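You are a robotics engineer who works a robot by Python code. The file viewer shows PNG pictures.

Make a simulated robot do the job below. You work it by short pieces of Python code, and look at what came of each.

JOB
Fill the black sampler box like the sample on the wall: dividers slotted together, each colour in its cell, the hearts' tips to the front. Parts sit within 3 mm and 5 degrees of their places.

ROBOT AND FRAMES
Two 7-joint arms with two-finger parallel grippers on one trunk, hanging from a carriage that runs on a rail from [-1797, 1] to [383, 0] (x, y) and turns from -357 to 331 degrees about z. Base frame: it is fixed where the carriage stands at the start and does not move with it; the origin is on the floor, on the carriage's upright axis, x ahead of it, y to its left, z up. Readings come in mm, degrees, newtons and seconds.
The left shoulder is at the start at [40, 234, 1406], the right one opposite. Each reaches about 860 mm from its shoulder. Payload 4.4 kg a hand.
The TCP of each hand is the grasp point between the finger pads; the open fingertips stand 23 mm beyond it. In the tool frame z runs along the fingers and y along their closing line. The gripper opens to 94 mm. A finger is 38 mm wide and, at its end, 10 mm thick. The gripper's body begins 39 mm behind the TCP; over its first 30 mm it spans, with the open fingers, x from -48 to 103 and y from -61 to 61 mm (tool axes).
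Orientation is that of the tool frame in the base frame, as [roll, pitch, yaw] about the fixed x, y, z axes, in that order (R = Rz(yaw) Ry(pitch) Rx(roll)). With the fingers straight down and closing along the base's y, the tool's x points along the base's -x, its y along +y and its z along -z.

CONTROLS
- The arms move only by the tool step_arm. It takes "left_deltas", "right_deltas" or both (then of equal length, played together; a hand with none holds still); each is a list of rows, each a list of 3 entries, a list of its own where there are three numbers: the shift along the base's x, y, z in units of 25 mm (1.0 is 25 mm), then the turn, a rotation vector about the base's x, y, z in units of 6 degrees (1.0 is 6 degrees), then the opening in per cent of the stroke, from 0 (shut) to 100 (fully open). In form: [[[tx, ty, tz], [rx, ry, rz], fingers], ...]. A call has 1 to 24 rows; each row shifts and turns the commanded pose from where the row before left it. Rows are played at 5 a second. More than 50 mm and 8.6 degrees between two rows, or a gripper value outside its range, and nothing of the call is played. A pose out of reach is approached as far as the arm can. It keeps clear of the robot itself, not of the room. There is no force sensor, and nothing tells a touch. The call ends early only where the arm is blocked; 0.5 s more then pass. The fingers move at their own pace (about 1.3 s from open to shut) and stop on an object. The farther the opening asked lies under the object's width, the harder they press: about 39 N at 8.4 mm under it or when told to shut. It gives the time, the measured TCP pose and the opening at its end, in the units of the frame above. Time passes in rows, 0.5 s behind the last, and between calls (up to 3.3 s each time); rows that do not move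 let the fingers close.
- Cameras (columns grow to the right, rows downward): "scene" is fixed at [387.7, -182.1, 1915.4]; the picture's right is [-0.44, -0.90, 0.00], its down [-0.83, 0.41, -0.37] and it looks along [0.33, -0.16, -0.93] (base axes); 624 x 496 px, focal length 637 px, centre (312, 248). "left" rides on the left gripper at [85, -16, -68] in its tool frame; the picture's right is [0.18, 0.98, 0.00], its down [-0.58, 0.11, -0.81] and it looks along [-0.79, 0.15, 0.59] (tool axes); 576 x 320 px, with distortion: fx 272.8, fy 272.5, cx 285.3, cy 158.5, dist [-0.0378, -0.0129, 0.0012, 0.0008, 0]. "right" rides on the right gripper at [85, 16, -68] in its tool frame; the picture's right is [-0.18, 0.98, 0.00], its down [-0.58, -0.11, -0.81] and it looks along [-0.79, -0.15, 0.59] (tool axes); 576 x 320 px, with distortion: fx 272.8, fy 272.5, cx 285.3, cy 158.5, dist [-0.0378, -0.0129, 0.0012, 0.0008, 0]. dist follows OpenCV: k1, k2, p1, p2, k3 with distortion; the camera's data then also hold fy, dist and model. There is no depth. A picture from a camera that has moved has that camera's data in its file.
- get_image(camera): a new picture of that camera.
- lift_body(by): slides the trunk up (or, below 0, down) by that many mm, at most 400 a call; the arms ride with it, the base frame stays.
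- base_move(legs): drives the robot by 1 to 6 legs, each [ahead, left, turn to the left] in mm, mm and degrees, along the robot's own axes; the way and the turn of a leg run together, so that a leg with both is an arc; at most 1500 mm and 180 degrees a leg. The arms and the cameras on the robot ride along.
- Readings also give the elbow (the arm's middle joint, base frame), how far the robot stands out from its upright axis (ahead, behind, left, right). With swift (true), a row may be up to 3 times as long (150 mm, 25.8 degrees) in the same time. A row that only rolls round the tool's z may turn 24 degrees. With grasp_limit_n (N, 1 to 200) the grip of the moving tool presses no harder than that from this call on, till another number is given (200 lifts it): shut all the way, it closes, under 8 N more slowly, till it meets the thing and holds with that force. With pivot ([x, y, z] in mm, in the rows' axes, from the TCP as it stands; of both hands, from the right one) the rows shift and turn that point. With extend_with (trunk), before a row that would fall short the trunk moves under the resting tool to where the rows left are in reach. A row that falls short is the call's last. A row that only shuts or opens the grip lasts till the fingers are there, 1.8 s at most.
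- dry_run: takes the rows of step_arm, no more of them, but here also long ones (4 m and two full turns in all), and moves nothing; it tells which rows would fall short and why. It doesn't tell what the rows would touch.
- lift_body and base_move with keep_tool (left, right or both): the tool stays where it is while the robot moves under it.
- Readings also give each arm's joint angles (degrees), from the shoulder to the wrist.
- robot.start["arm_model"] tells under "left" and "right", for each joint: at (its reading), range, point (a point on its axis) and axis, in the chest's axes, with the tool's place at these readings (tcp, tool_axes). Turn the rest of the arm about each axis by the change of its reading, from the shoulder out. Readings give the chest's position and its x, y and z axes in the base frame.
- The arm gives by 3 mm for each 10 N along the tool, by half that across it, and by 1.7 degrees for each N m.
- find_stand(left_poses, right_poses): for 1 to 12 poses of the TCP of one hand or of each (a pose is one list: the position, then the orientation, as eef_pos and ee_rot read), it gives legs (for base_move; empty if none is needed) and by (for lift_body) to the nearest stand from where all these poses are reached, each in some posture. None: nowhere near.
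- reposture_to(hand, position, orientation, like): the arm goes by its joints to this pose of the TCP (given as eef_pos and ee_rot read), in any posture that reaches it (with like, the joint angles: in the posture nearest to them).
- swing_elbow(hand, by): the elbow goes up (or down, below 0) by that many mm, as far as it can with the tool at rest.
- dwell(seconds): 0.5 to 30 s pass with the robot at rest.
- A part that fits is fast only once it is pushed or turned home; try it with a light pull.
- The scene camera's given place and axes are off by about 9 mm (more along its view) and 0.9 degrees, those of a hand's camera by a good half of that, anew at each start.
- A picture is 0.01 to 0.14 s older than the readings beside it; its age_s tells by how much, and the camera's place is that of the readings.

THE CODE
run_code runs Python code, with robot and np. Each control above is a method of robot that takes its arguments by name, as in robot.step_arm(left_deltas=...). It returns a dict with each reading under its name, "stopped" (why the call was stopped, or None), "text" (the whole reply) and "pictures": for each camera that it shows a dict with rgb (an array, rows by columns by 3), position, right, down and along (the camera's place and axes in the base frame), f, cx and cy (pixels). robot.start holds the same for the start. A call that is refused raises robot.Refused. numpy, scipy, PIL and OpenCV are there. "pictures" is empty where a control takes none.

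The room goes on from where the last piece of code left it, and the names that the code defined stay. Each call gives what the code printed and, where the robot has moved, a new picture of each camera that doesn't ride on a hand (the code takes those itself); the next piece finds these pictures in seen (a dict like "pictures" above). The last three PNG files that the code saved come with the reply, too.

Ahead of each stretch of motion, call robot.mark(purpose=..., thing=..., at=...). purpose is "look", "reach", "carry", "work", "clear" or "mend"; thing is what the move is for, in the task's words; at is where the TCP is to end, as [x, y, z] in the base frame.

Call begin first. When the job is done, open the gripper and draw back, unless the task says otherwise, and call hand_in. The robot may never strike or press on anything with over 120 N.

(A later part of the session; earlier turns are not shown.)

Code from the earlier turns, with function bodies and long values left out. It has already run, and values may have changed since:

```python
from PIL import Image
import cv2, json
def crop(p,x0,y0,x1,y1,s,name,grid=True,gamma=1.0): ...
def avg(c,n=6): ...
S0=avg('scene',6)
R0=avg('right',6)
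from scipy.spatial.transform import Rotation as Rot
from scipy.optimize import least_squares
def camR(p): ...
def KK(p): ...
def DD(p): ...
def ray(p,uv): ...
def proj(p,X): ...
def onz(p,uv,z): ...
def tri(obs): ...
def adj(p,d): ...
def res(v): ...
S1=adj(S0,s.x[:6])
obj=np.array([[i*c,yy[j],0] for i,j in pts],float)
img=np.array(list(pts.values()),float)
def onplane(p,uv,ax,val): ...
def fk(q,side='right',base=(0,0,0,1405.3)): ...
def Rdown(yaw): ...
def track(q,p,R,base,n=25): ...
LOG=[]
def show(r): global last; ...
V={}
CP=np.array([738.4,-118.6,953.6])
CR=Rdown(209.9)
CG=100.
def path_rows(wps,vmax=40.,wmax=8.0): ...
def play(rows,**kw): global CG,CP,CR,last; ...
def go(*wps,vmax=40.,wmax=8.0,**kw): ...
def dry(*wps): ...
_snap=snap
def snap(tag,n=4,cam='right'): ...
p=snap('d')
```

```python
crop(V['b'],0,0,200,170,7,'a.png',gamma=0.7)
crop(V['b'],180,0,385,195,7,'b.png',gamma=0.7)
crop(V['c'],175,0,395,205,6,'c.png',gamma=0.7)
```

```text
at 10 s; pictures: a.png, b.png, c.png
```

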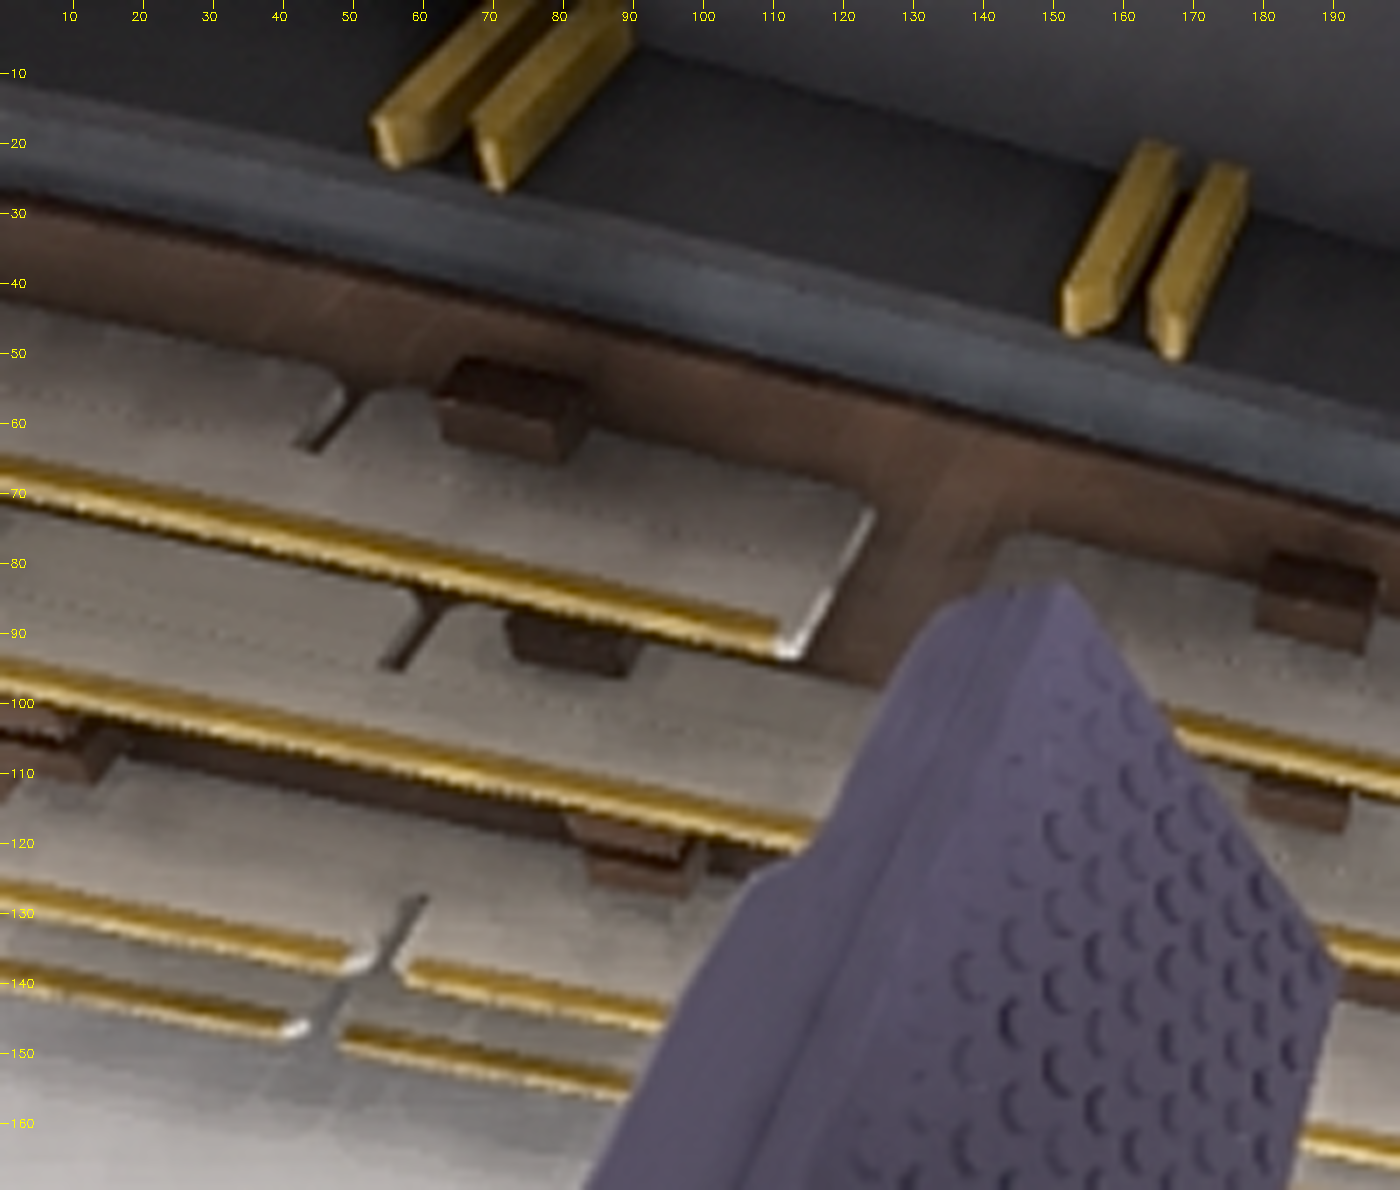

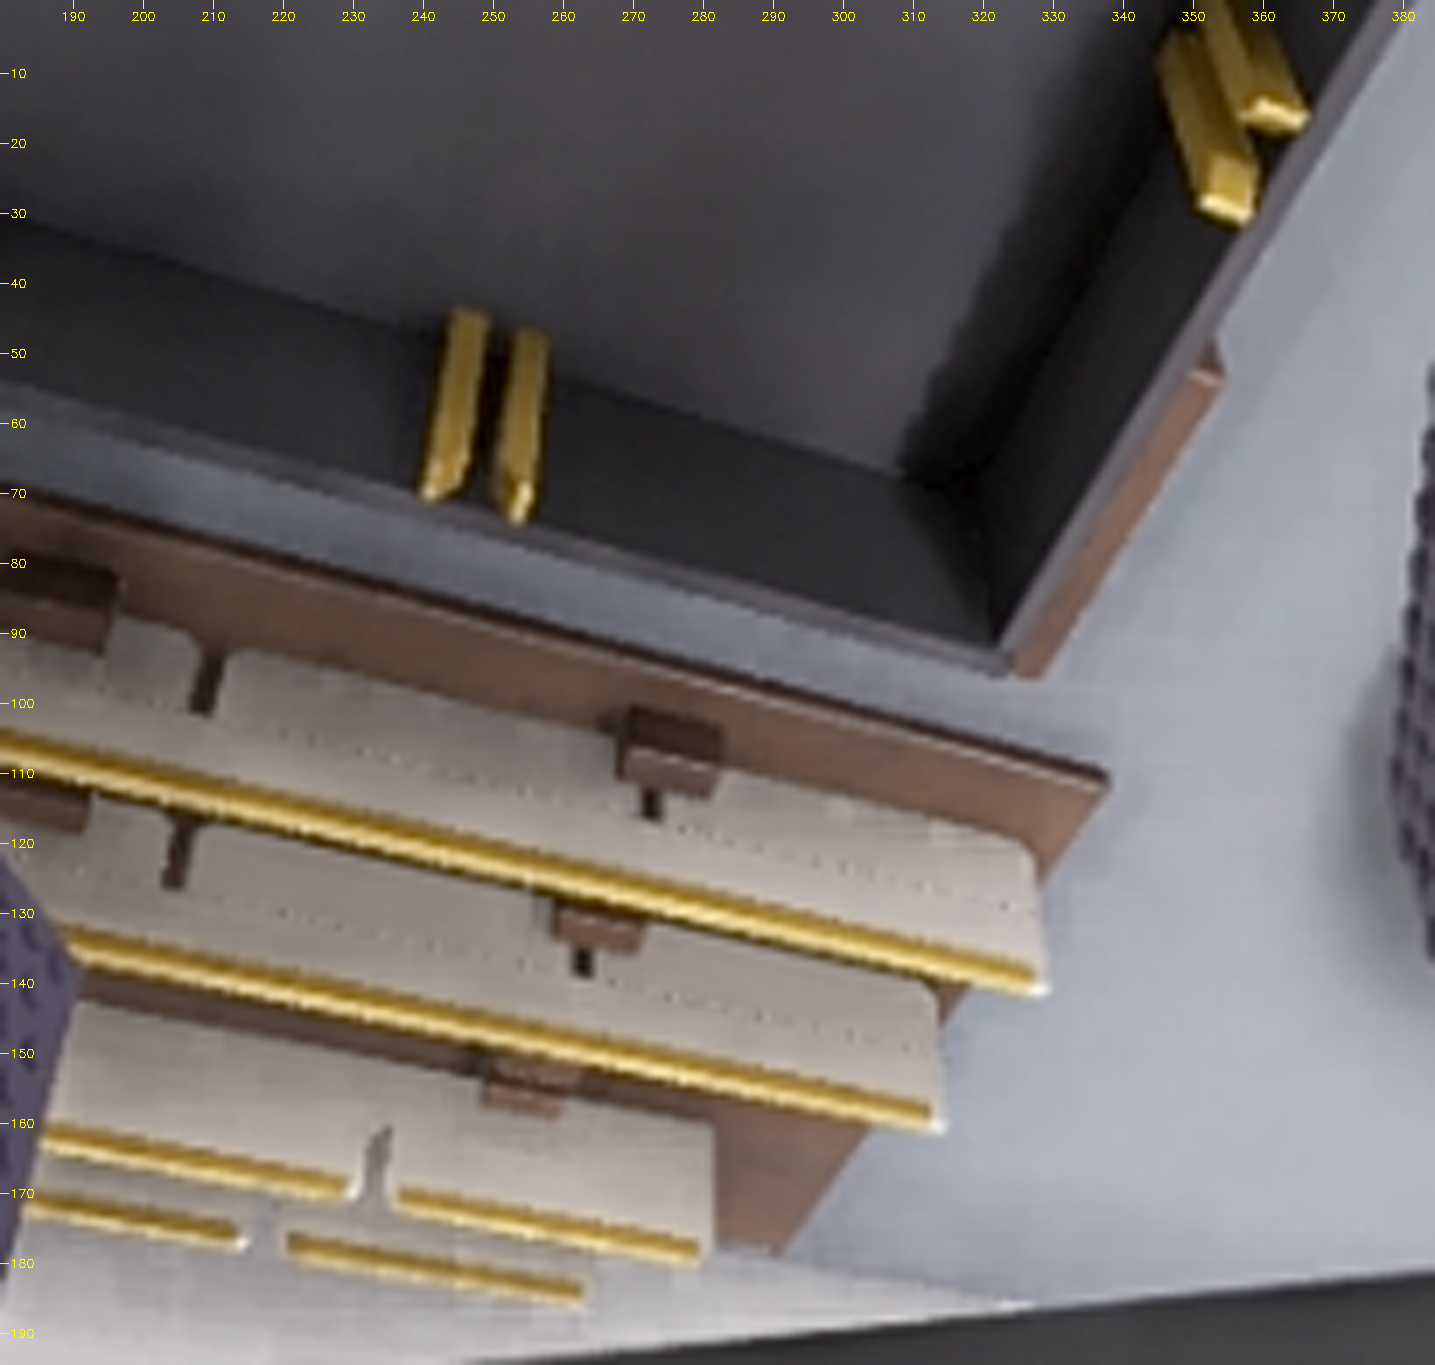

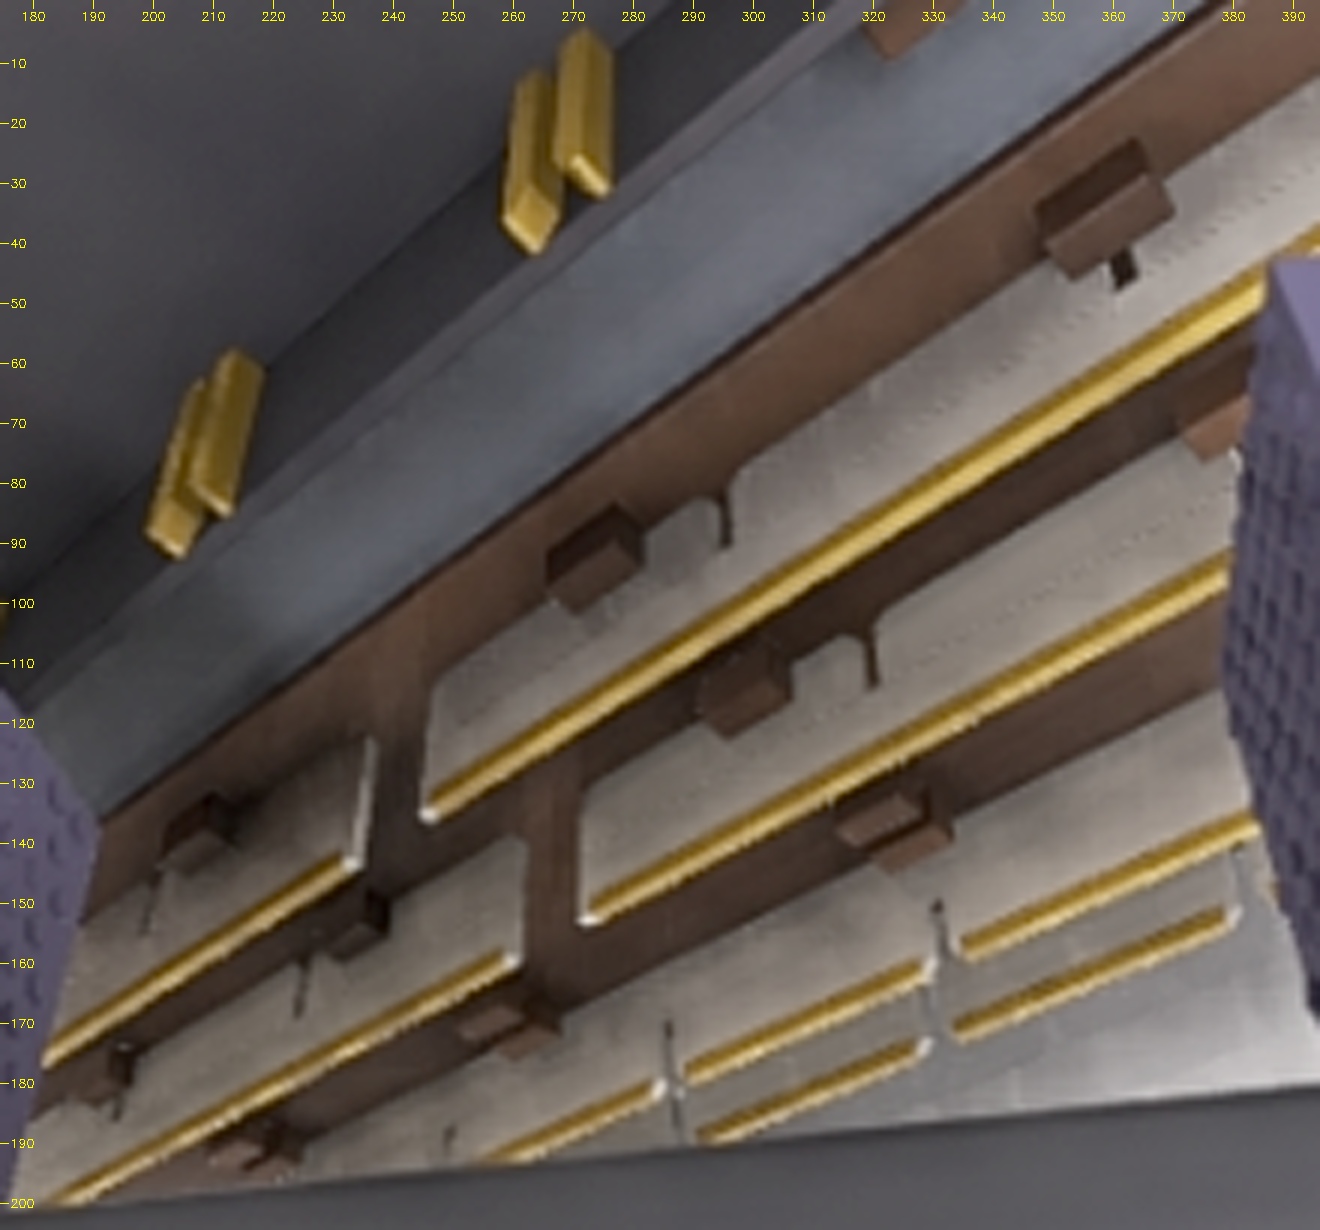

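```python
def multi(items,name,s=8,gamma=0.7,cols=3):
    ims=[]
    for p,x0,y0,x1,y1 in items:
        crop(p,x0,y0,x1,y1,s,'/tmp/_t.png',gamma=gamma); ims.append(np.array(Image.open('/tmp/_t.png')))
    H=max(i.shape[0] for i in ims);W=max(i.shape[1] for i in ims); rows=(len(ims)+cols-1)//cols
    out=np.zeros((rows*(H+4),cols*(W+4),3),np.uint8)
    for k,i in enumerate(ims): out[k//cols*(H+4):k//cols*(H+4)+i.shape[0],k%cols*(W+4):k%cols*(W+4)+i.shape[1]]=i
    Image.fromarray(out).save(name)
multi([(V['c'],25,112,80,162),(V['c'],440,0,495,55),(V['c'],455,60,510,110),(V['a'],0,95,55,175),(V['a'],75,100,130,150),(V['a'],205,130,300,200)],'a.png',s=6)
multi([(V['c'],125,70,185,120),(V['c'],160,115,220,165),(V['c'],370,30,430,80),(V['c'],360,85,420,135),(V['c'],410,130,470,180),(V['c'],80,165,140,215)],'b.png',s=7)
crop(V['c'],0,120,110,235,10,'c.png')
```

```text
at 10 s; pictures: _t.png, b.png, c.png
```

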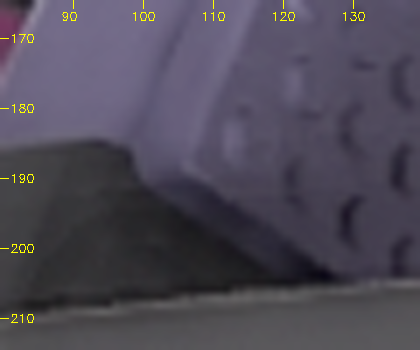

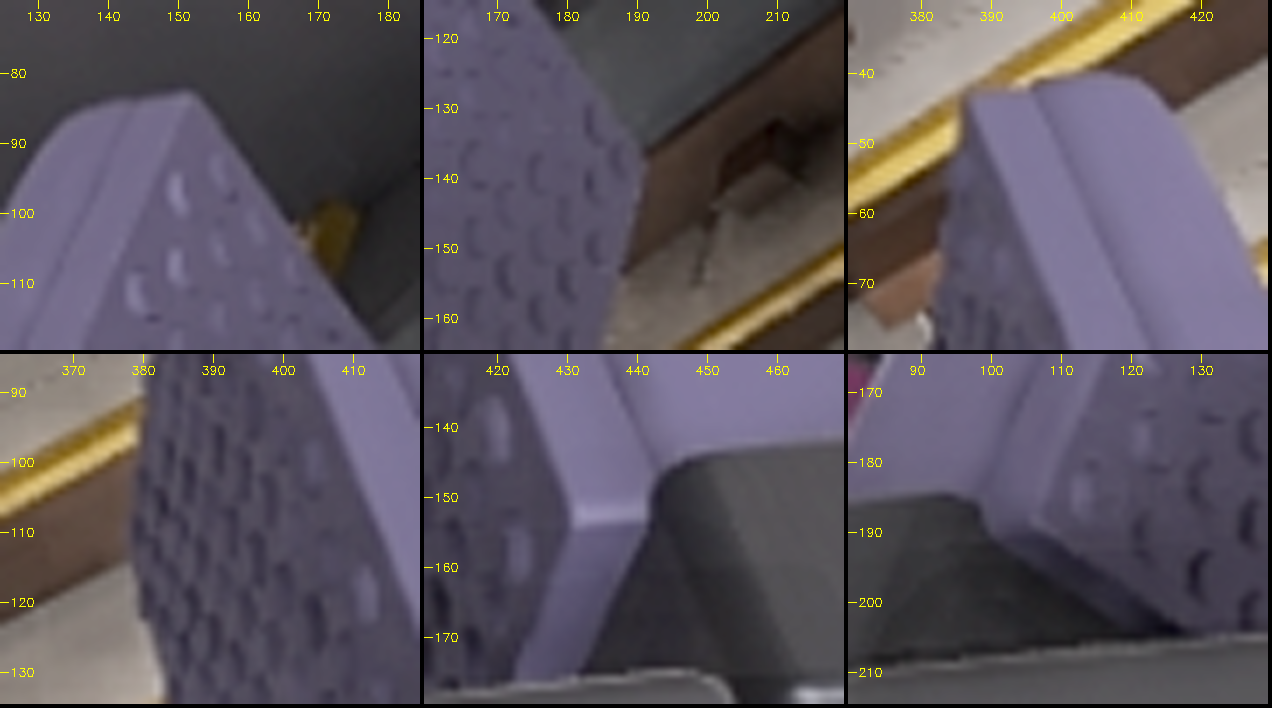

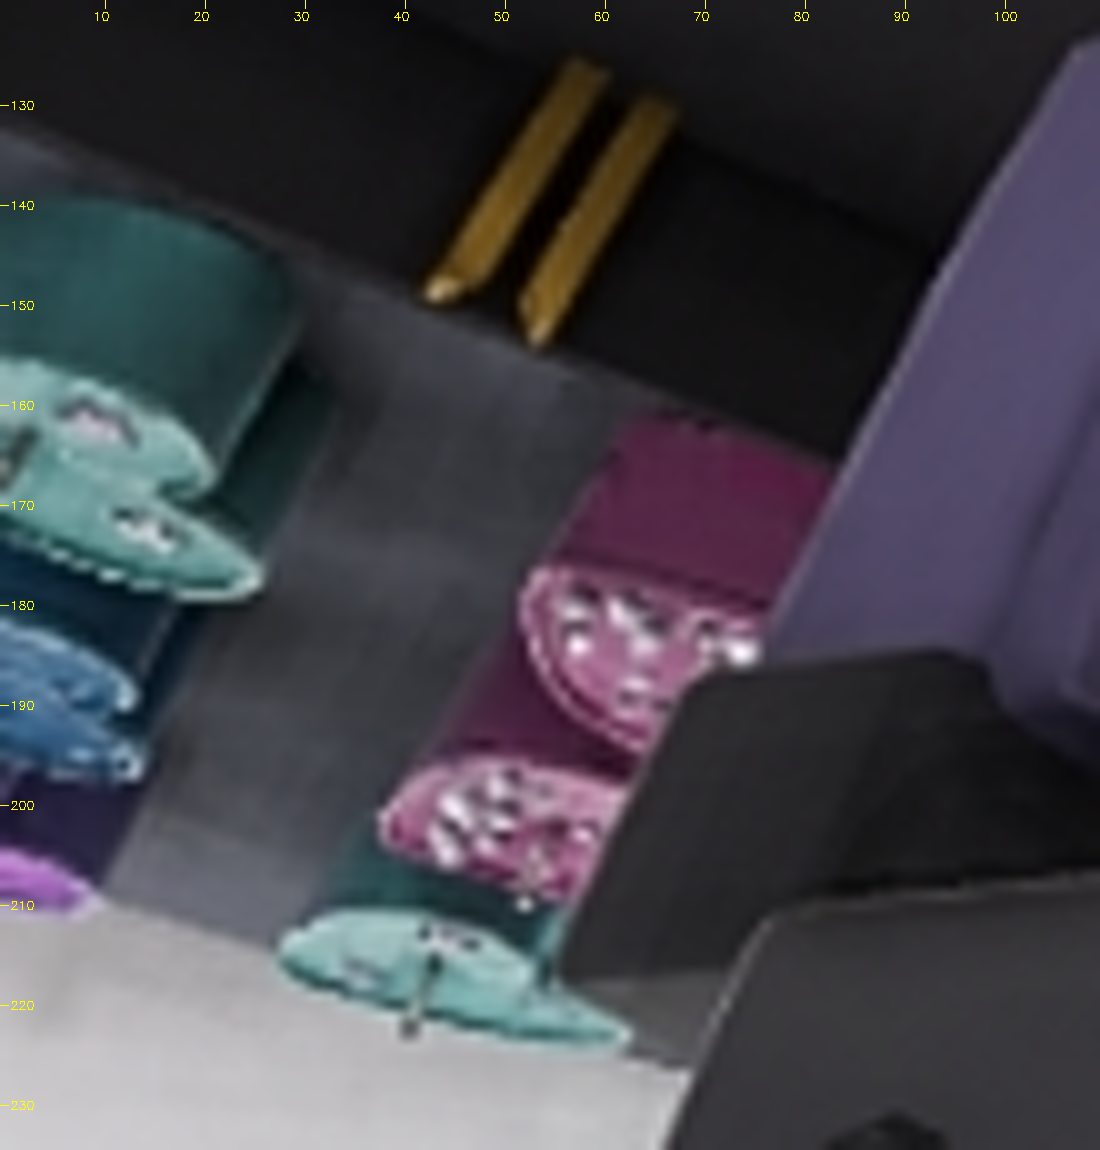

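```python
def multi(items,name,s=8,gamma=0.7,cols=3):
    ims=[]
    for p,x0,y0,x1,y1 in items:
        crop(p,x0,y0,x1,y1,s,name,gamma=gamma); ims.append(np.array(Image.open(name)))
    H=max(i.shape[0] for i in ims);W=max(i.shape[1] for i in ims); rows=(len(ims)+cols-1)//cols
    out=np.zeros((rows*(H+4),cols*(W+4),3),np.uint8)
    for k,i in enumerate(ims): out[k//cols*(H+4):k//cols*(H+4)+i.shape[0],k%cols*(W+4):k%cols*(W+4)+i.shape[1]]=i
    Image.fromarray(out).save(name)
multi([(V['c'],440,0,495,55),(V['c'],440,55,510,115),(V['a'],0,95,55,175),(V['a'],75,100,130,150),(V['a'],210,130,290,200),(V['a'],0,165,70,225)],'a.png',s=6)
```

```text
at 10 s; pictures: a.png
```

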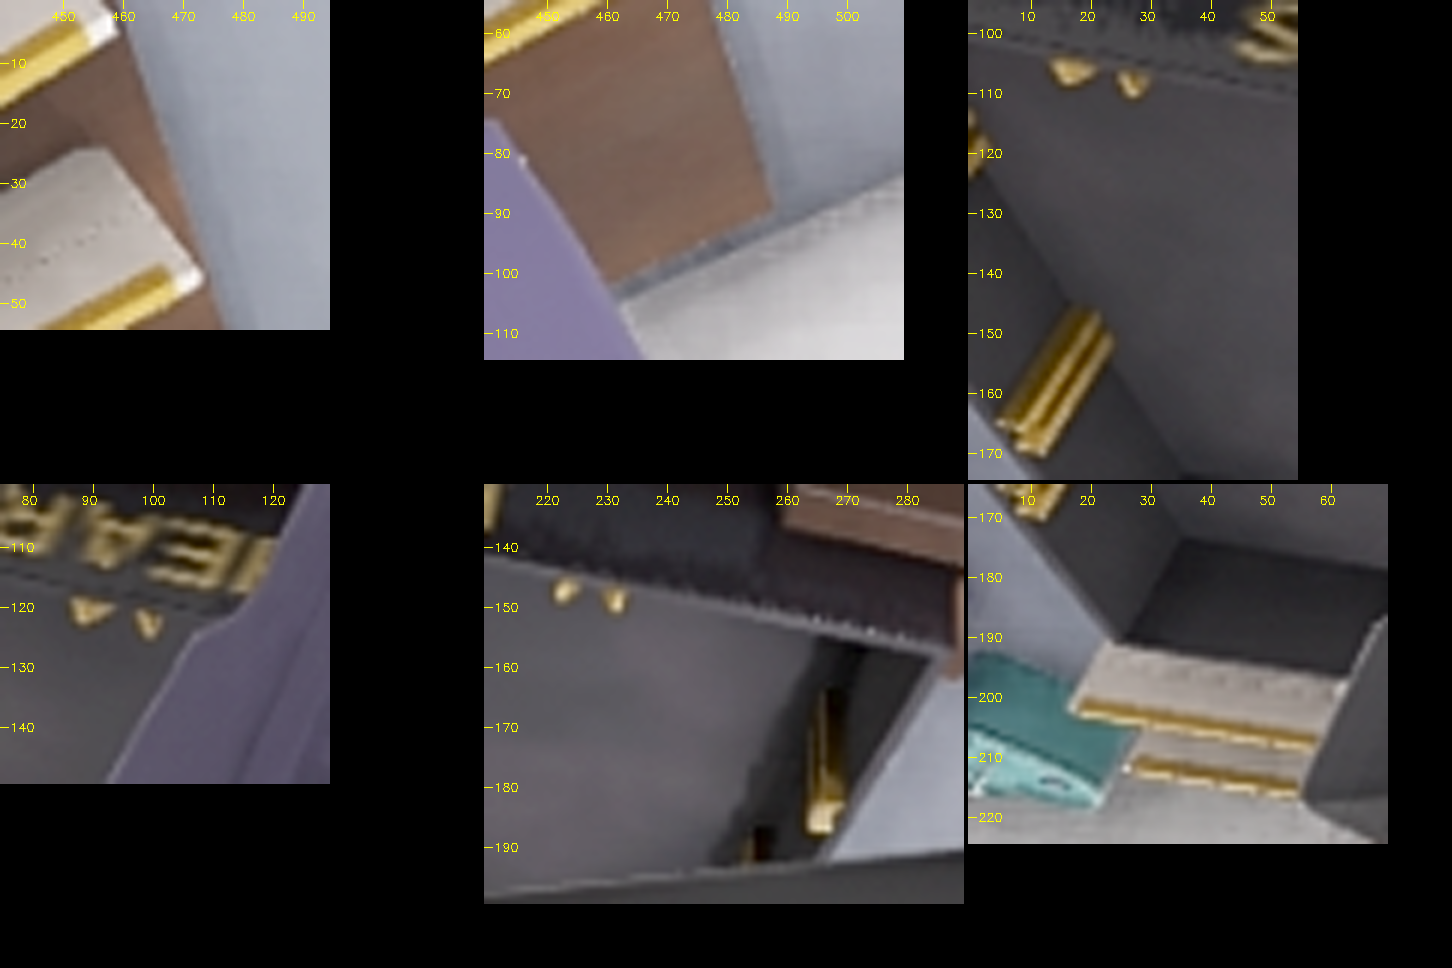

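```python
MN=np.array([[-0.184,0.983,0],[-0.581,-0.109,-0.807],[-0.793,-0.149,0.591]]).T
U,_,Vt=np.linalg.svd(MN); MN=U@Vt; TN=np.array([86.,16,-68.5])
V['0']=R0; R0['last']=robot.start
def toolpose(p):
    l=p['last']; Ra=Rot.from_euler('xyz',l['right_ee_rot'],degrees=True); Rb=Rot.from_matrix(camR(p)@MN.T)
    Rm=Rot.concatenate([Ra,Rb]).mean().as_matrix()
    pa=np.array(l['right_eef_pos']); pb=p['position']-Rm@TN
    return (pa+pb)/2,Rm
for k in '0abcd':
    p=V[k]; Ra=Rot.from_euler('xyz',p['last']['right_ee_rot'],degrees=True).as_matrix()
    print(k,np.degrees(Rot.from_matrix(Ra.T@camR(p)@MN.T).as_rotvec()),Ra.T@(p['position']-p['last']['right_eef_pos']))
def mkcam(tp,tR,mount):
    M=tR@Rot.from_rotvec(np.radians(mount[3:])).as_matrix()@MN
    return dict(position=tp+tR@(TN+mount[:3]),right=M[:,0],down=M[:,1],along=M[:,2],f=272.8,fy=272.5,cx=285.3,cy=158.5,dist=R0['dist'])
def Rz(a): return Rot.from_euler('z',a,degrees=True).as_matrix()
def B(P,x,y,z): return Rz(P['byaw'])@np.array([x,y,0.])+np.array([P['bx'],P['by'],z])
def post(wall,k,s):  # s=+-1
    if wall in 'BF': return lambda P:B(P,(1 if wall=='B' else -1)*P['hx'],(2.5-k)*P['c']+s*P['s'],P['zg'])
    return lambda P:B(P,(0.5 if k=='b' else -0.5)*P['c']+s*P['s'],(1 if wall=='L' else -1)*P['hy'],P['zg'])
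PAR=dict(bx=687,by=-210,byaw=0,c=52.4,s=3.5,hx=75,hy=128,zg=870,fx=19,fz2=-20,fxb=19)
OBS=[]  # (view, fn, uv, sigma)
def ob(v,fn,uv,s=0.6): OBS.append((v,fn,np.array(uv,float),s))
for v,w,k,a,b in [('b','B',1,(253.7,72),(241,69.3)),('b','B',2,(166.7,48.5),(153,45)),('b','B',3,(69.5,23.8),(54.8,20.3)),('b','L','b',(354.5,29.5),(362,15.8)),
 ('c','B',1,(273.3,28.7),(261.5,38.7)),('c','B',2,(209.3,82.7),(202,90)),('c','R','b',(53.2,152.7),(43.2,148.7)),
 ('d','L','b',(75.5,75.5),(64.3,78.3)),('d','L','f',(9.5,92.3),(1,95)),('d','B',1,(185,119),(191,127.5)),('d','F',2,(12.3,147.3),(21.5,153.5)),('d','F',3,(63.5,181.7),(70.5,186)),
 ('a','F',4,(26.7,108.5),(16,106.7)),('a','F',3,(99,123),(88.5,121)),('a','F',1,(231.7,149),(222.5,147.5)),('a','R','b',(10.5,169.3),(6.5,165.3)),
 ('0','F',4,(357.6,122.3),(352.3,123)),
 ('S','B',1,(178.5,306.3),(182.5,304.5)),('S','B',2,(207,293.3),(211.3,291.5)),('S','B',3,(235,280.5),(239,278.5)),('S','B',4,(263,268),(267,266)),
 ('S','F',1,(212.3,387.5),(216.8,385.6)),('S','F',2,(242.5,373.3),(246.6,371.5)),('S','F',3,(271.3,359.5),(275.7,357.5)),('S','F',4,(300,345.7),(304.2,344)),
 ('S','L','b',(163,342),(164.5,345.5)),('S','L','f',(174.8,370),(176.5,373.8)),('S','R','b',(301.5,278.5),(303,282)),('S','R','f',(314.7,304.7),(316.5,308.3))]:
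    ob(v,post(w,k,1),a); ob(v,post(w,k,-1),b)
def free(name,init,obs,z=None,s=0.6):
    PAR[name+'.x'],PAR[name+'.y']=init[:2]
    zk=z or name+'.z'; PAR.setdefault(zk,init[2])
    fn=lambda P:np.array([P[name+'.x'],P[name+'.y'],P[zk]])
    for v,uv in obs.items(): ob(v,fn,uv,s)
free('sFL_l',(814,-50,868),{'b':(328,140.8),'c':(456.3,4.7),'S':(125.5,301.2)},'zs')
free('sBL_l',(844,-50,868),{'b':(313.3,160.4),'c':(470.7,46),'S':(119.3,285.7)},'zs')
free('sFL_r',(814,-205,868),{'c':(246,135.3),'S':(208,264)},'zs')
free('sBL_r',(844,-205,868),{'c':(272.2,152.7),'S':(201,249.8)},'zs')
free('sFR_l',(814,-215,868),{'b':(112,92.5),'c':(233,143.3),'S':(216,260.8)},'zs')
free('sBR_l',(844,-215,868),{'c':(260,159.5),'S':(209.2,246.5)},'zs')
free('sFR_r',(814,-370,868),{'a':(17,202),'S':(294.3,226)},'zs')
free('sBR_r',(844,-370,868),{'a':(26,211.7),'S':(287,212.2)},'zs')
free('sl1',(814,-100,855),{'b':(272.7,116.5),'c':(362.3,47)},'zsl')
free('sl2',(814,-155,855),{'b':(208.3,101.3),'c':(295.5,90.7)},'zsl')
free('sl3',(844,-155,855),{'b':(204.3,126.3),'c':(319.8,114)},'zsl')
free('sl4',(814,-265,855),{'b':(43.7,63.7),'c':(198.7,155)},'zsl')
free('sl5',(844,-265,855),{'b':(55.5,95),'c':(224,169)},'zsl')
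free('lF1',(889,-120,868),{'b':(233,171.3),'d':(379.8,76),'S':(148,249.3)},'zl',0.8)
free('lF2',(889,-170,868),{'c':(331.8,159.3),'d':(373.3,134.7),'S':(175.8,237.3)},'zl',0.8)
free('lF3',(889,-225,868),{'b':(53,139),'c':(286.5,180.3),'d':(369.2,173.5),'S':(203.3,225.7)},'zl',0.8)
free('lB1',(903,-135,868),{'b':(217.2,177.7),'d':(408,88.7),'S':(151.5,238)},'zl',0.8)
free('lB2',(903,-185,868),{'c':(331,173),'d':(396.5,142.7),'S':(178.8,226.3)},'zl',0.8)
free('lB3',(903,-235,868),{'b':(44.5,148),'S':(205.7,214.5)},'zl',0.8)
free('rimBL',(766,-79,870),{'b':(323,94.3),'d':(146,54),'S':(151.3,317.5)},'zr')
free('rimFL',(608,-79,870),{'a':(286,157.5),'S':(186.3,403)},'zr')
free('rimBR',(766,-341,870),{'a':(23.5,190.5),'0':(326.5,178),'S':(291,254.3)},'zr')
free('rimFR',(608,-341,870),{'0':(320,125.3),'S':(331.5,333.3)},'zr')
free('rackFL',(801,-44,841),{'b':(338,111.5),'S':(128.5,313)},'zk')
free('rackBL',(920,-44,841),{'b':(291,178.7),'c':(488,89),'S':(106.5,256.5)},'zk',1.0)
# fingers (tool frame)
for w,uv in [(-47.05,(151.8,82.7)),(47.05,(386.3,42.7)),(-5.8,(244.7,66.5)),(5.8,(276.7,60.7))]: ob('T',(lambda w:lambda P:np.array([P['fx'],w+np.sign(w)*P['fo'],P['fz']]))(w),uv,0.7)
for w,uv in [(-47.05,(191,137)),(47.05,(378.3,110)),(-5.8,(267.3,126))]: ob('T',(lambda w:lambda P:np.array([-P['fx'],w+np.sign(w)*P['fo'],P['fz']]))(w),uv,1.2)
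for w,uv in [(-47.05,(106,188.5)),(47.05,(430.7,153)),(-5.8,(231,165))]: ob('T',(lambda w:lambda P:np.array([P['fxb'],w+np.sign(w)*P['fo'],P['fz2']]))(w),uv,1.2)
PAR.update(fo=0.3,fz=23)
PRI={'fo':(0.3,0.5),'fz':(23,0.7)}
def solve(views,verbose=True):
    global SOL,MOUNT,CAMS
    names=list(PAR); n=len(names); tps={k:toolpose(V[k]) for k in views}
    def unpack(v):
        P=dict(zip(names,v[:n])); m=v[n:n+6]; cams={'S':adj(S0,v[n+6:n+12]),'T':mkcam(np.zeros(3),np.eye(3),m)}
        for i,k in enumerate(views):
            d=v[n+12+6*i:n+18+6*i]; cams[k]=mkcam(tps[k][0]+d[:3],Rot.from_rotvec(np.radians(d[3:])).as_matrix()@tps[k][1],m)
        return P,m,cams
    byv={}
    for o in OBS: byv.setdefault(o[0],[]).append(o)
    def res(v):
        P,m,cams=unpack(v); r=[]
        for k,os_ in byv.items():
            r.append(((proj(cams[k],[o[1](P) for o in os_])-np.array([o[2] for o in os_]))/np.array([o[3] for o in os_])[:,None]).ravel())
        r+= [m[:3]/4,m[3:]/0.5,v[n+6:n+9]/7,v[n+9:n+12]/0.7]
        for i,k in enumerate(views):
            d=v[n+12+6*i:n+18+6*i]; r+=[d[:3]/(1.0 if k in '0a' else 0.6),d[3:]/0.1]
        r.append([(P[k]-a)/s for k,(a,s) in PRI.items()])
        return np.concatenate(r)
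    s=least_squares(res,np.r_[[PAR[k] for k in names],np.zeros(12+6*len(views))],loss='soft_l1',x_scale='jac')
    P,m,cams=unpack(s.x); PAR.update(P); MOUNT=m; CAMS=cams
    sd=np.sqrt(np.diag(np.linalg.pinv(s.jac.T@s.jac)))
    print('cost',s.cost,'n',len(s.fun),'mount',m,sd[n:n+6],'scene',s.x[n+6:n+12])
    for i,k in enumerate(views): print(k,s.x[n+12+6*i:n+18+6*i]); cams[k]['rgb']=V[k]['rgb']
    cams['S']['rgb']=S0['rgb']
    if verbose: print('; '.join(f'{k}={P[k]:.2f}±{e:.2f}' for k,e in zip(names,sd)))
    for o in OBS:
        e=proj(cams[o[0]],o[1](P))[0]-o[2]
        if np.abs(e).max()>2*o[3]: print('big',o[0],o[2],e)
solve(list('0abcd'))
```

```text
0 [ 0.1  -0.01 -0.08] [ 88.33  15.76 -67.87]
a [ 0.1  -0.11  0.05] [ 87.1   15.94 -69.85]
b [ 0.06 -0.08 -0.02] [ 87.27  17.35 -69.15]
c [-0.   -0.06  0.01] [ 85.97  14.92 -68.75]
d [ 0.01 -0.12 -0.01] [ 86.49  15.16 -68.75]
cost 631.4497002476954 n 304 mount [-5.51  4.48 -1.34 -0.36 -0.71 -0.12] [0.63 0.31 0.9  0.11 0.17 0.16] scene [ -3.85  -2.73 -11.25  -0.26  -0.4   -0.03]
0 [-0.37  0.92 -0.37  0.02  0.03  0.02]
a [-0.05  0.22  0.5  -0.01 -0.02  0.03]
b [-0.01 -0.93 -1.09  0.02  0.02 -0.02]
c [ 0.21 -0.38  0.12  0.06  0.01 -0.21]
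d [-0.02  1.1   0.58 -0.06  0.13  0.76]
bx=687.57±0.54; by=-204.30±0.64; byaw=-0.28±0.17; c=51.40±0.20; s=3.86±0.09; hx=74.91±0.27; hy=124.82±0.50; zg=881.68±1.02; fx=18.15±0.32; fz2=-28.10±0.86; fxb=18.50±0.56; sFL_l.x=812.32±0.85; sFL_l.y=-47.75±0.83; zs=878.39±1.23; sBL_l.x=841.98±0.96; sBL_l.y=-47.75±0.88; sFL_r.x=812.15±0.84; sFL_r.y=-197.56±0.97; sBL_r.x=841.59±0.96; sBL_r.y=-197.61±1.04; sFR_l.x=811.87±0.82; sFR_l.y=-212.16±0.89; sBR_l.x=841.64±0.97; sBR_l.y=-212.19±1.05; sFR_r.x=811.24±1.41; sFR_r.y=-361.61±1.39; sBR_r.x=841.25±1.48; sBR_r.y=-361.80±1.41; sl1.x=811.47±0.90; sl1.y=-96.72±0.76; zsl=866.50±1.37; sl2.x=811.33±0.92; sl2.y=-148.06±0.81; sl3.x=841.00±1.07; sl3.y=-148.24±0.85; sl4.x=810.92±1.01; sl4.y=-260.86±1.20; sl5.x=840.68±1.22; sl5.y=-261.18±1.28; lF1.x=884.54±0.85; lF1.y=-114.65±0.98; zl=876.93±1.35; lF2.x=884.84±1.07; lF2.y=-166.98±1.11; lF3.x=885.28±1.45; lF3.y=-220.38±1.49; lB1.x=902.25±1.00; lB1.y=-127.21±1.01; lB2.x=902.90±1.24; lB2.y=-179.56±1.19; lB3.x=901.18±3.13; lB3.y=-281.62±2.11; rimBL.x=764.84±0.59; rimBL.y=-75.59±0.73; zr=881.81±1.08; rimFL.x=609.23±1.04; rimFL.y=-75.46±0.90; rimBR.x=763.49±1.22; rimBR.y=-333.78±1.17; rimFR.x=608.27±1.19; rimFR.y=-333.08±1.21; rackFL.x=799.89±1.51; rackFL.y=-41.39±1.21; zk=853.20±2.18; rackBL.x=915.87±2.37; rackBL.y=-41.43±1.23; fo=0.70±0.22; fz=22.98±0.69
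big d [ 9.5 92.3] [-1.32 -1.46]
big d [ 1. 95.] [-1.42 -1.94]
big d [ 12.3 147.3] [46.74 32.36]
big d [ 21.5 153.5] [44.13 30.46]
big d [ 63.5 181.7] [34.84 23.26]
big d [ 70.5 186. ] [32.89 22.16]
big b [ 53. 139.] [61.98 10.87]
big S [205.7 214.5] [ 26.46 -11.15]
big T [231. 165.] [-0.26  9.21]
at 10 s; pictures: none, as the robot has not moved
```

```python
def rm(v,uv):
    global OBS
    OBS=[o for o in OBS if not(o[0]==v and np.allclose(o[2],uv))]
for uv in [(12.3,147.3),(21.5,153.5),(63.5,181.7),(70.5,186)]: rm('d',uv)
ob('d',post('F',1,1),(12.3,147.3));ob('d',post('F',1,-1),(21.5,153.5));ob('d',post('F',2,1),(63.5,181.7));ob('d',post('F',2,-1),(70.5,186));ob('d',post('F',3,1),(103.5,206.3),0.8)
rm('b',(53,139)); rm('S',(205.7,214.5)); rm('T',(231,165))
free('lF4',(885,-272,877),{'b':(53,139),'S':(230,214.3)},'zl',0.8)
ob('S',lambda P:np.array([P['lB3.x'],P['lB3.y'],P['zl']]),(232.3,203),0.8)
ob('T',lambda P:np.array([P['fxb'],-5.8-P['fo'],P['fz2']]),(231,174),1.2)
solve(list('0abcd'))
```

```text
cost 25.906590512318374 n 308 mount [-5.99  4.85 -1.4  -0.27 -0.54  0.05] [0.55 0.27 0.86 0.09 0.14 0.13] scene [ 5.73 -2.94 -3.49 -0.32  0.2   0.14]
0 [ 0.05  0.67  0.13  0.02 -0.01  0.02]
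a [-0.13  0.12  0.66 -0.02  0.    0.08]
b [-0.39 -0.51 -0.7   0.01  0.02 -0.02]
c [ 0.26 -0.12  0.11  0.02 -0.02  0.01]
d [ 0.09  0.33  0.13 -0.    0.07 -0.06]
bx=687.97±0.52; by=-204.85±0.50; byaw=-0.07±0.14; c=51.70±0.17; s=3.91±0.08; hx=74.71±0.26; hy=126.24±0.41; zg=881.10±0.95; fx=18.06±0.30; fz2=-28.12±0.84; fxb=18.18±0.53; sFL_l.x=812.43±0.78; sFL_l.y=-47.53±0.64; zs=877.92±1.12; sBL_l.x=842.04±0.88; sBL_l.y=-47.53±0.68; sFL_r.x=812.46±0.78; sFL_r.y=-197.61±0.85; sBL_r.x=841.87±0.90; sBL_r.y=-197.57±0.90; sFR_l.x=812.19±0.75; sFR_l.y=-212.43±0.74; sBR_l.x=841.96±0.90; sBR_l.y=-212.19±0.92; sFR_r.x=811.97±1.33; sFR_r.y=-362.95±1.23; sBR_r.x=841.93±1.39; sBR_r.y=-363.06±1.28; sl1.x=811.89±0.84; sl1.y=-96.58±0.59; zsl=865.62±1.24; sl2.x=811.82±0.85; sl2.y=-148.14±0.64; sl3.x=841.58±1.00; sl3.y=-148.33±0.69; sl4.x=811.52±0.91; sl4.y=-261.84±1.04; sl5.x=841.47±1.08; sl5.y=-262.21±1.11; lF1.x=883.63±0.73; lF1.y=-114.77±0.79; zl=878.09±1.10; lF2.x=883.18±0.80; lF2.y=-166.06±0.89; lF3.x=883.21±0.85; lF3.y=-217.79±1.05; lB1.x=900.87±0.79; lB1.y=-127.38±0.81; lB2.x=900.76±0.85; lB2.y=-178.51±0.94; lB3.x=901.13±1.35; lB3.y=-282.44±1.17; rimBL.x=765.14±0.56; rimBL.y=-75.22±0.56; zr=881.31±1.01; rimFL.x=609.24±1.00; rimFL.y=-75.75±0.80; rimBR.x=764.18±1.17; rimBR.y=-335.21±1.04; rimFR.x=608.82±1.14; rimFR.y=-334.48±1.05; rackFL.x=799.73±1.50; rackFL.y=-41.25±1.11; zk=852.96±2.10; rackBL.x=915.34±2.36; rackBL.y=-41.31±1.02; fo=0.69±0.21; fz=23.01±0.69; lF4.x=883.35±1.37; lF4.y=-270.04±1.13
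at 10 s; pictures: none, as the robot has not moved
```

```python
C=CAMS
def zfor(cam,xy,uv):
    zs=np.arange(820,900,0.1); e=np.linalg.norm(proj(cam,np.c_[np.full(len(zs),xy[0]),np.full(len(zs),xy[1]),zs])-uv,axis=1); return round(zs[e.argmin()],1),round(e.min(),1)
P=PAR
print('floor: back wall base',onplane(C['b'],[(130,15.5),(200,35.5),(290,62)],0,763.9))
print('floor: front wall base',onplane(C['d'],[(10,112),(55,149),(95,179)],0,611))
print('floor: c',onplane(C['c'],[(240,43),(185,94)],0,763.9), onplane(C['c'],[(80,139)],1,-333.6))
print('rim edges inner/outer', onz(C['d'],[(146,55.5),(147,50.5),(100,66),(100,61.5)],881.3))
print('div bottom',onplane(C['b'],[(240,96),(300,115),(20,46),(100,64)],0,811))
print('long bottom d',onplane(C['d'],[(372,10),(368.5,70),(364,140),(361,175)],0,882),onplane(C['d'],[(405,3),(397,65),(386,138)],0,899.5))
print('long top edges d',onz(C['d'],[(383,10),(389.5,10),(378.5,65),(383.5,65),(372,125),(376.5,125),(421,15),(426.5,15),(408.5,80),(412.5,80)],878))
print('blocks d',onz(C['d'],[(339.5,25),(350,23),(356.7,21),(367,20),(341,44.5),(366,40.5),(396,15),(407,13.5),(394,35)],859))
print('table back edge',tri([(C['S'],(386.5,132)),(C['0'],(223,203))]))
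for zt in (846,850): print(zt,onz(C['d'],[(445,0),(425,85),(399,178)],zt),onz(C['c'],[(465,105),(510,83),(570,56)],zt),onz(C['S'],[(386.5,132),(0,298),(482,285),(70,485)],zt))
print('front edge',[onz(C['a'],[(0,43),(200,88),(370,128)],z) for z in (846,850)],[onz(C['0'],[(180,115),(300,97.5),(500,66)],z) for z in (846,850)])
print('heart tip',tri([(C['S'],(372.7,321.5)),(C['0'],(272,122))]),tri([(C['S'],(371.5,323.5)),(C['0'],(272,114))]))
print('teal star',tri([(C['S'],(348.2,275.4)),(C['0'],(283,156)),(C['c'],(14.5,172.5))]),tri([(C['S'],(356.3,266.5)),(C['0'],(272,161.5))]))
multi([(V['0'],220,0,480,60),(V['a'],180,0,440,70)],'a.png',s=5,gamma=0.5,cols=1)
crop(V['d'],380,0,576,320,4,'b.png',gamma=2.0)
```

```text
floor: back wall base [[ 763.9  -203.24  856.73]
 [ 763.9  -160.48  857.35]
 [ 763.9   -98.71  857.57]]
floor: front wall base [[ 611.   -107.97  857.12]
 [ 611.   -154.58  858.68]
 [ 611.   -205.76  859.3 ]]
floor: c [[ 763.9  -152.07  861.19]
 [ 763.9  -210.97  862.36]] [[ 730.17 -333.6   857.3 ]]
rim edges inner/outer [[764.73 -76.01 881.3 ]
 [766.9  -73.53 881.3 ]
 [736.51 -76.22 881.3 ]
 [738.51 -73.78 881.3 ]]
div bottom [[ 811.   -124.97  851.81]
 [ 811.    -72.41  856.7 ]
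 [ 811.   -284.17  853.52]
 [ 811.   -228.99  853.79]]
long bottom d [[ 882.    -87.6   856.8 ]
 [ 882.   -126.93  856.15]
 [ 882.   -199.94  855.19]
 [ 882.   -262.74  851.55]] [[ 899.5   -87.6   855.16]
 [ 899.5  -125.79  856.78]
 [ 899.5  -197.45  857.76]]
long top edges d [[ 882.32  -77.45  878.  ]
 [ 885.26  -77.96  878.  ]
 [ 882.42 -107.49  878.  ]
 [ 885.09 -107.98  878.  ]
 [ 881.79 -155.71  878.  ]
 [ 884.81 -156.28  878.  ]
 [ 900.05  -82.78  878.  ]
 [ 902.61  -83.2   878.  ]
 [ 900.15 -120.85  878.  ]
 [ 902.43 -121.25  878.  ]]
blocks d [[ 864.4   -91.71  859.  ]
 [ 870.07  -91.59  859.  ]
 [ 873.65  -91.1   859.  ]
 [ 879.13  -91.52  859.  ]
 [ 864.82 -103.71  859.  ]
 [ 879.03 -103.74  859.  ]
 [ 894.32  -91.38  859.  ]
 [ 900.04  -91.52  859.  ]
 [ 894.56 -103.06  859.  ]]
table back edge (array([ 938.79, -625.89,  821.63]), [array([ 0.2, -0.1]), array([ 0.2, -0. ])])
846 [[ 924.78  -94.11  846.  ]
 [ 925.69 -155.52  846.  ]
 [ 925.03 -286.44  846.  ]] [[930.65 -58.9  846.  ]
 [928.53 -24.34 846.  ]
 [929.07  18.12 846.  ]] [[ 926.7  -615.56  846.  ]
 [ 925.61  151.51  846.  ]
 [ 577.55 -617.2   846.  ]
 [ 579.07  138.1   846.  ]]
850 [[ 922.88  -92.01  850.  ]
 [ 923.77 -151.86  850.  ]
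 [ 923.13 -279.48  850.  ]] [[925.42 -59.21 850.  ]
 [923.35 -25.48 850.  ]
 [923.88  15.97 850.  ]] [[ 924.69 -613.95  850.  ]
 [ 923.62  150.24  850.  ]
 [ 576.86 -615.58  850.  ]
 [ 578.38  136.89  850.  ]]
front edge [array([[ 586.61, -307.87,  846.  ],
       [ 586.01, -158.64,  846.  ],
       [ 582.9 ,    1.78,  846.  ]]), array([[ 582.97, -304.12,  850.  ],
       [ 582.38, -158.25,  850.  ],
       [ 579.34,   -1.44,  850.  ]])] [array([[ 577.86, -557.6 ,  846.  ],
       [ 579.39, -359.8 ,  846.  ],
       [ 571.97,  -75.81,  846.  ]]), array([[ 574.33, -554.75,  850.  ],
       [ 575.84, -359.45,  850.  ],
       [ 568.52,  -79.03,  850.  ]])]
heart tip (array([ 598.87, -407.37,  870.29]), [array([ 0.1, -0. ]), array([ 0.1, -0. ])]) (array([ 600.43, -408.04,  851.18]), [array([ 0.1, -0.1]), array([ 0.1, -0. ])])
teal star (array([ 693.3 , -408.89,  872.07]), [array([-0.3, -2.2]), array([-0.2,  1.9]), array([-3.7, -6.5])]) (array([ 697.21, -428.6 ,  874.26]), [array([ 0.8, -0.3]), array([ 0.7, -0.2])])
at 10 s; pictures: a.png, b.png
```

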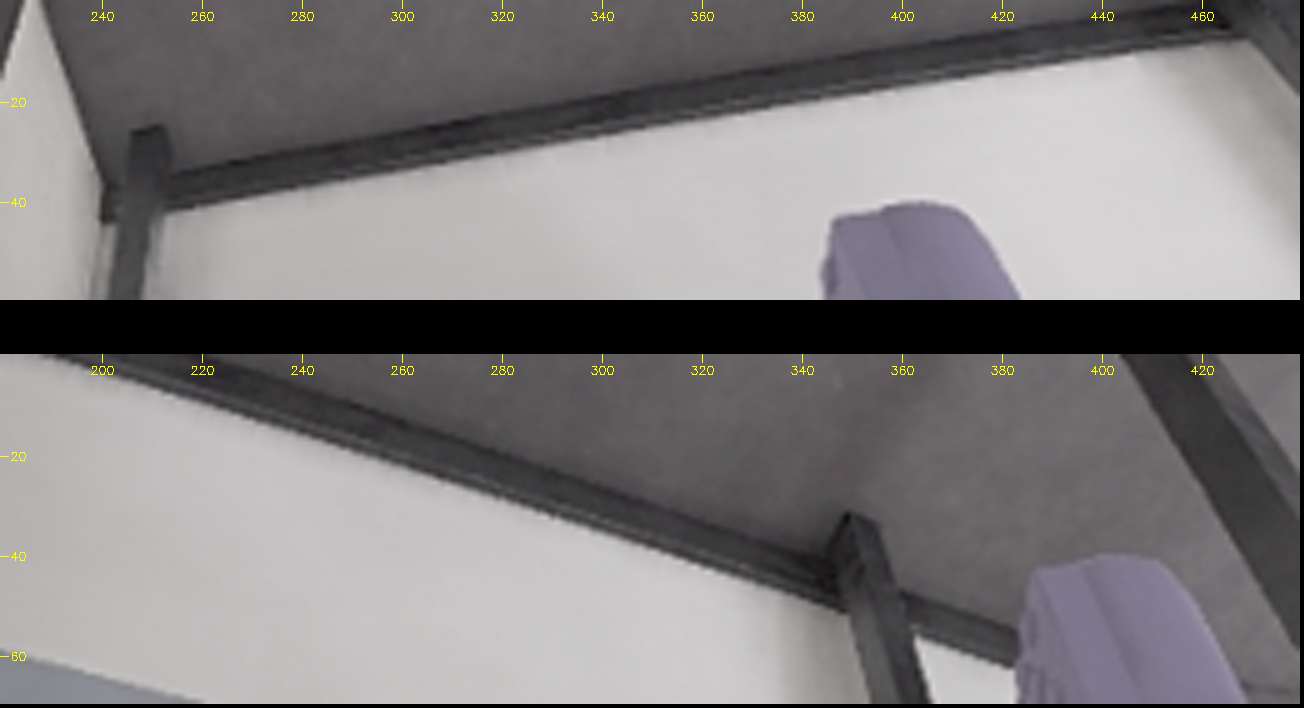

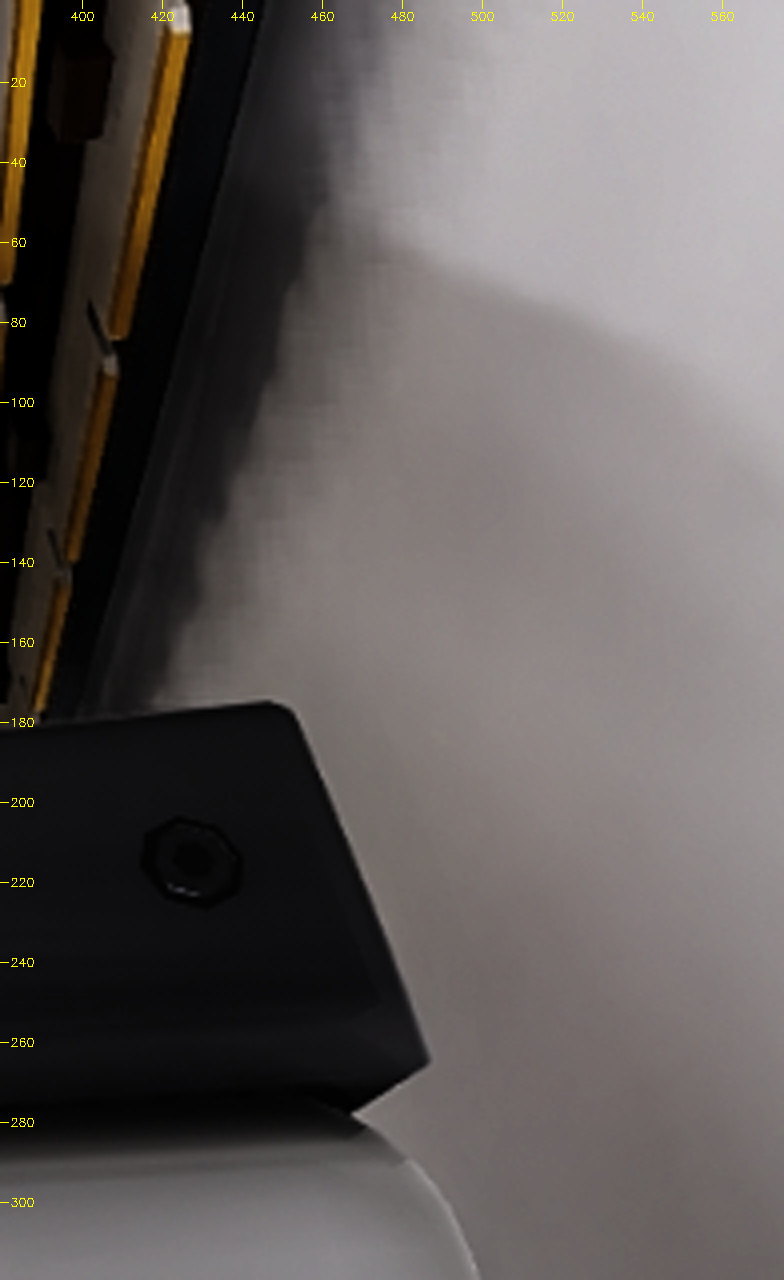

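```python
print('skirt bottom',onz(C['0'],[(260,33),(320,23.2),(380,13.2),(440,3.5)],0),onz(C['a'],[(240,3.7),(280,17),(320,31.2),(340,38.3)],0))
for h in (60,80): print('skirt front-top / back-top',h,onz(C['0'],[(320,28.3),(320,30.5)],h),onz(C['a'],[(280,23.3),(280,26)],h))
print('right wall floor',onz(C['0'],[(229,2),(239.5,35)],0),onz(C['S'],[(419,377),(430,402),(405,362),(418,375)],0))
print('rear leg',onz(C['0'],[(246.5,25.5),(253,25)],0))
T=C['T']
print('rail',onplane(T,[(76,211),(452,175.5),(47,284),(487,264)],2,-39),onplane(T,[(76,211),(452,175.5),(47,284),(487,264)],0,24))
print('body',onplane(T,[(42,319),(499,319),(70,291),(465,277)],0,24))
print('finger prof',onplane(T,[(276.7,60.7),(285,59),(298,58),(303,63),(309,91),(312,93),(322,158),(327,163),(285,165)],0,18.1))
print('finger prof-',onplane(T,[(244.7,66.5),(236,67.5),(224,71),(215,104),(207,108),(190,171)],0,18.1))
# sample board
pts2=onplane(C['S'],[(402,135),(432,0),(417,60)],0,950); print(pts2)
ok,rv,tv=cv2.solvePnP(obj*51.7/52.4,img,KK(S1),None)
Rm=camR(C['S'])@cv2.Rodrigues(rv)[0]; Tt=C['S']['position']+camR(C['S'])@tv.ravel(); n=Rm[:,2]
for off in (27,32):
  d=ray(C['S'],[(24,39),(108,195),(316,110)]); t=((Tt+off*n-C['S']['position'])@n)/(d@n); print(off,C['S']['position']+d*t[:,None])
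print(Tt+Rm@[0,157,0])
```

```text
skirt bottom [[ 918.83 -555.73    0.  ]
 [ 924.4  -287.72    0.  ]
 [ 925.79  -32.31    0.  ]
 [ 924.38  214.52    0.  ]] [[ 910.42 -140.73    0.  ]
 [ 910.56   11.94   -0.  ]
 [ 912.8   177.94    0.  ]
 [ 913.52  266.43    0.  ]]
skirt front-top / back-top 60 [[ 914.23 -291.95   60.  ]
 [ 923.99 -292.81   60.  ]] [[903.99  10.23  60.  ]
 [913.62  13.43  60.  ]]
skirt front-top / back-top 80 [[ 903.06 -292.67   80.  ]
 [ 912.64 -293.51   80.  ]] [[894.04   7.09  80.  ]
 [903.47  10.22  80.  ]]
right wall floor [[ 762.32 -645.66    0.  ]
 [ 909.93 -648.75    0.  ]] [[ 558.76 -636.93    0.  ]
 [ 480.49 -629.68    0.  ]
 [ 616.63 -621.28    0.  ]
 [ 565.28 -637.2     0.  ]]
rear leg [[ 873.37 -604.76    0.  ]
 [ 876.77 -576.22    0.  ]]
rail [[  24.81  -47.57  -39.  ]
 [  24.58   47.47  -39.  ]
 [ -63.83 -155.95  -39.  ]
 [ -61.55   88.56  -39.  ]] [[ 24.   -48.58 -38.55]
 [ 24.    47.75 -38.68]
 [ 24.   -47.99 -57.87]
 [ 24.    47.64 -57.68]]
body [[ 24.   -45.52 -65.58]
 [ 24.    46.33 -66.66]
 [ 24.   -40.1  -59.38]
 [ 24.    43.09 -59.59]]
finger prof [[ 18.1    6.36  22.91]
 [ 18.1    9.65  23.11]
 [ 18.1   14.73  22.34]
 [ 18.1   16.5   18.65]
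 [ 18.1   17.82   2.45]
 [ 18.1   18.76   1.23]
 [ 18.1   19.78 -25.87]
 [ 18.1   20.98 -27.71]
 [ 18.1    9.38 -26.83]]
finger prof- [[ 18.1   -6.63  22.7 ]
 [ 18.1  -10.28  23.04]
 [ 18.1  -15.22  22.09]
 [ 18.1  -16.05   3.12]
 [ 18.1  -18.87   1.65]
 [ 18.1  -19.67 -25.15]]
[[ 950.   -676.89  758.12]
 [ 950.   -667.49 1150.04]
 [ 950.   -667.24 1008.  ]]
27 [[ 918.21 -116.9  1382.41]
 [ 837.75 -114.82 1171.76]
 [ 835.81 -413.33 1173.17]]
32 [[ 922.08 -116.4  1378.5 ]
 [ 841.02 -114.3  1166.31]
 [ 839.07 -415.01 1167.73]]
[ 817.8  -134.79 1195.63]
at 10 s; pictures: none, as the robot has not moved
```

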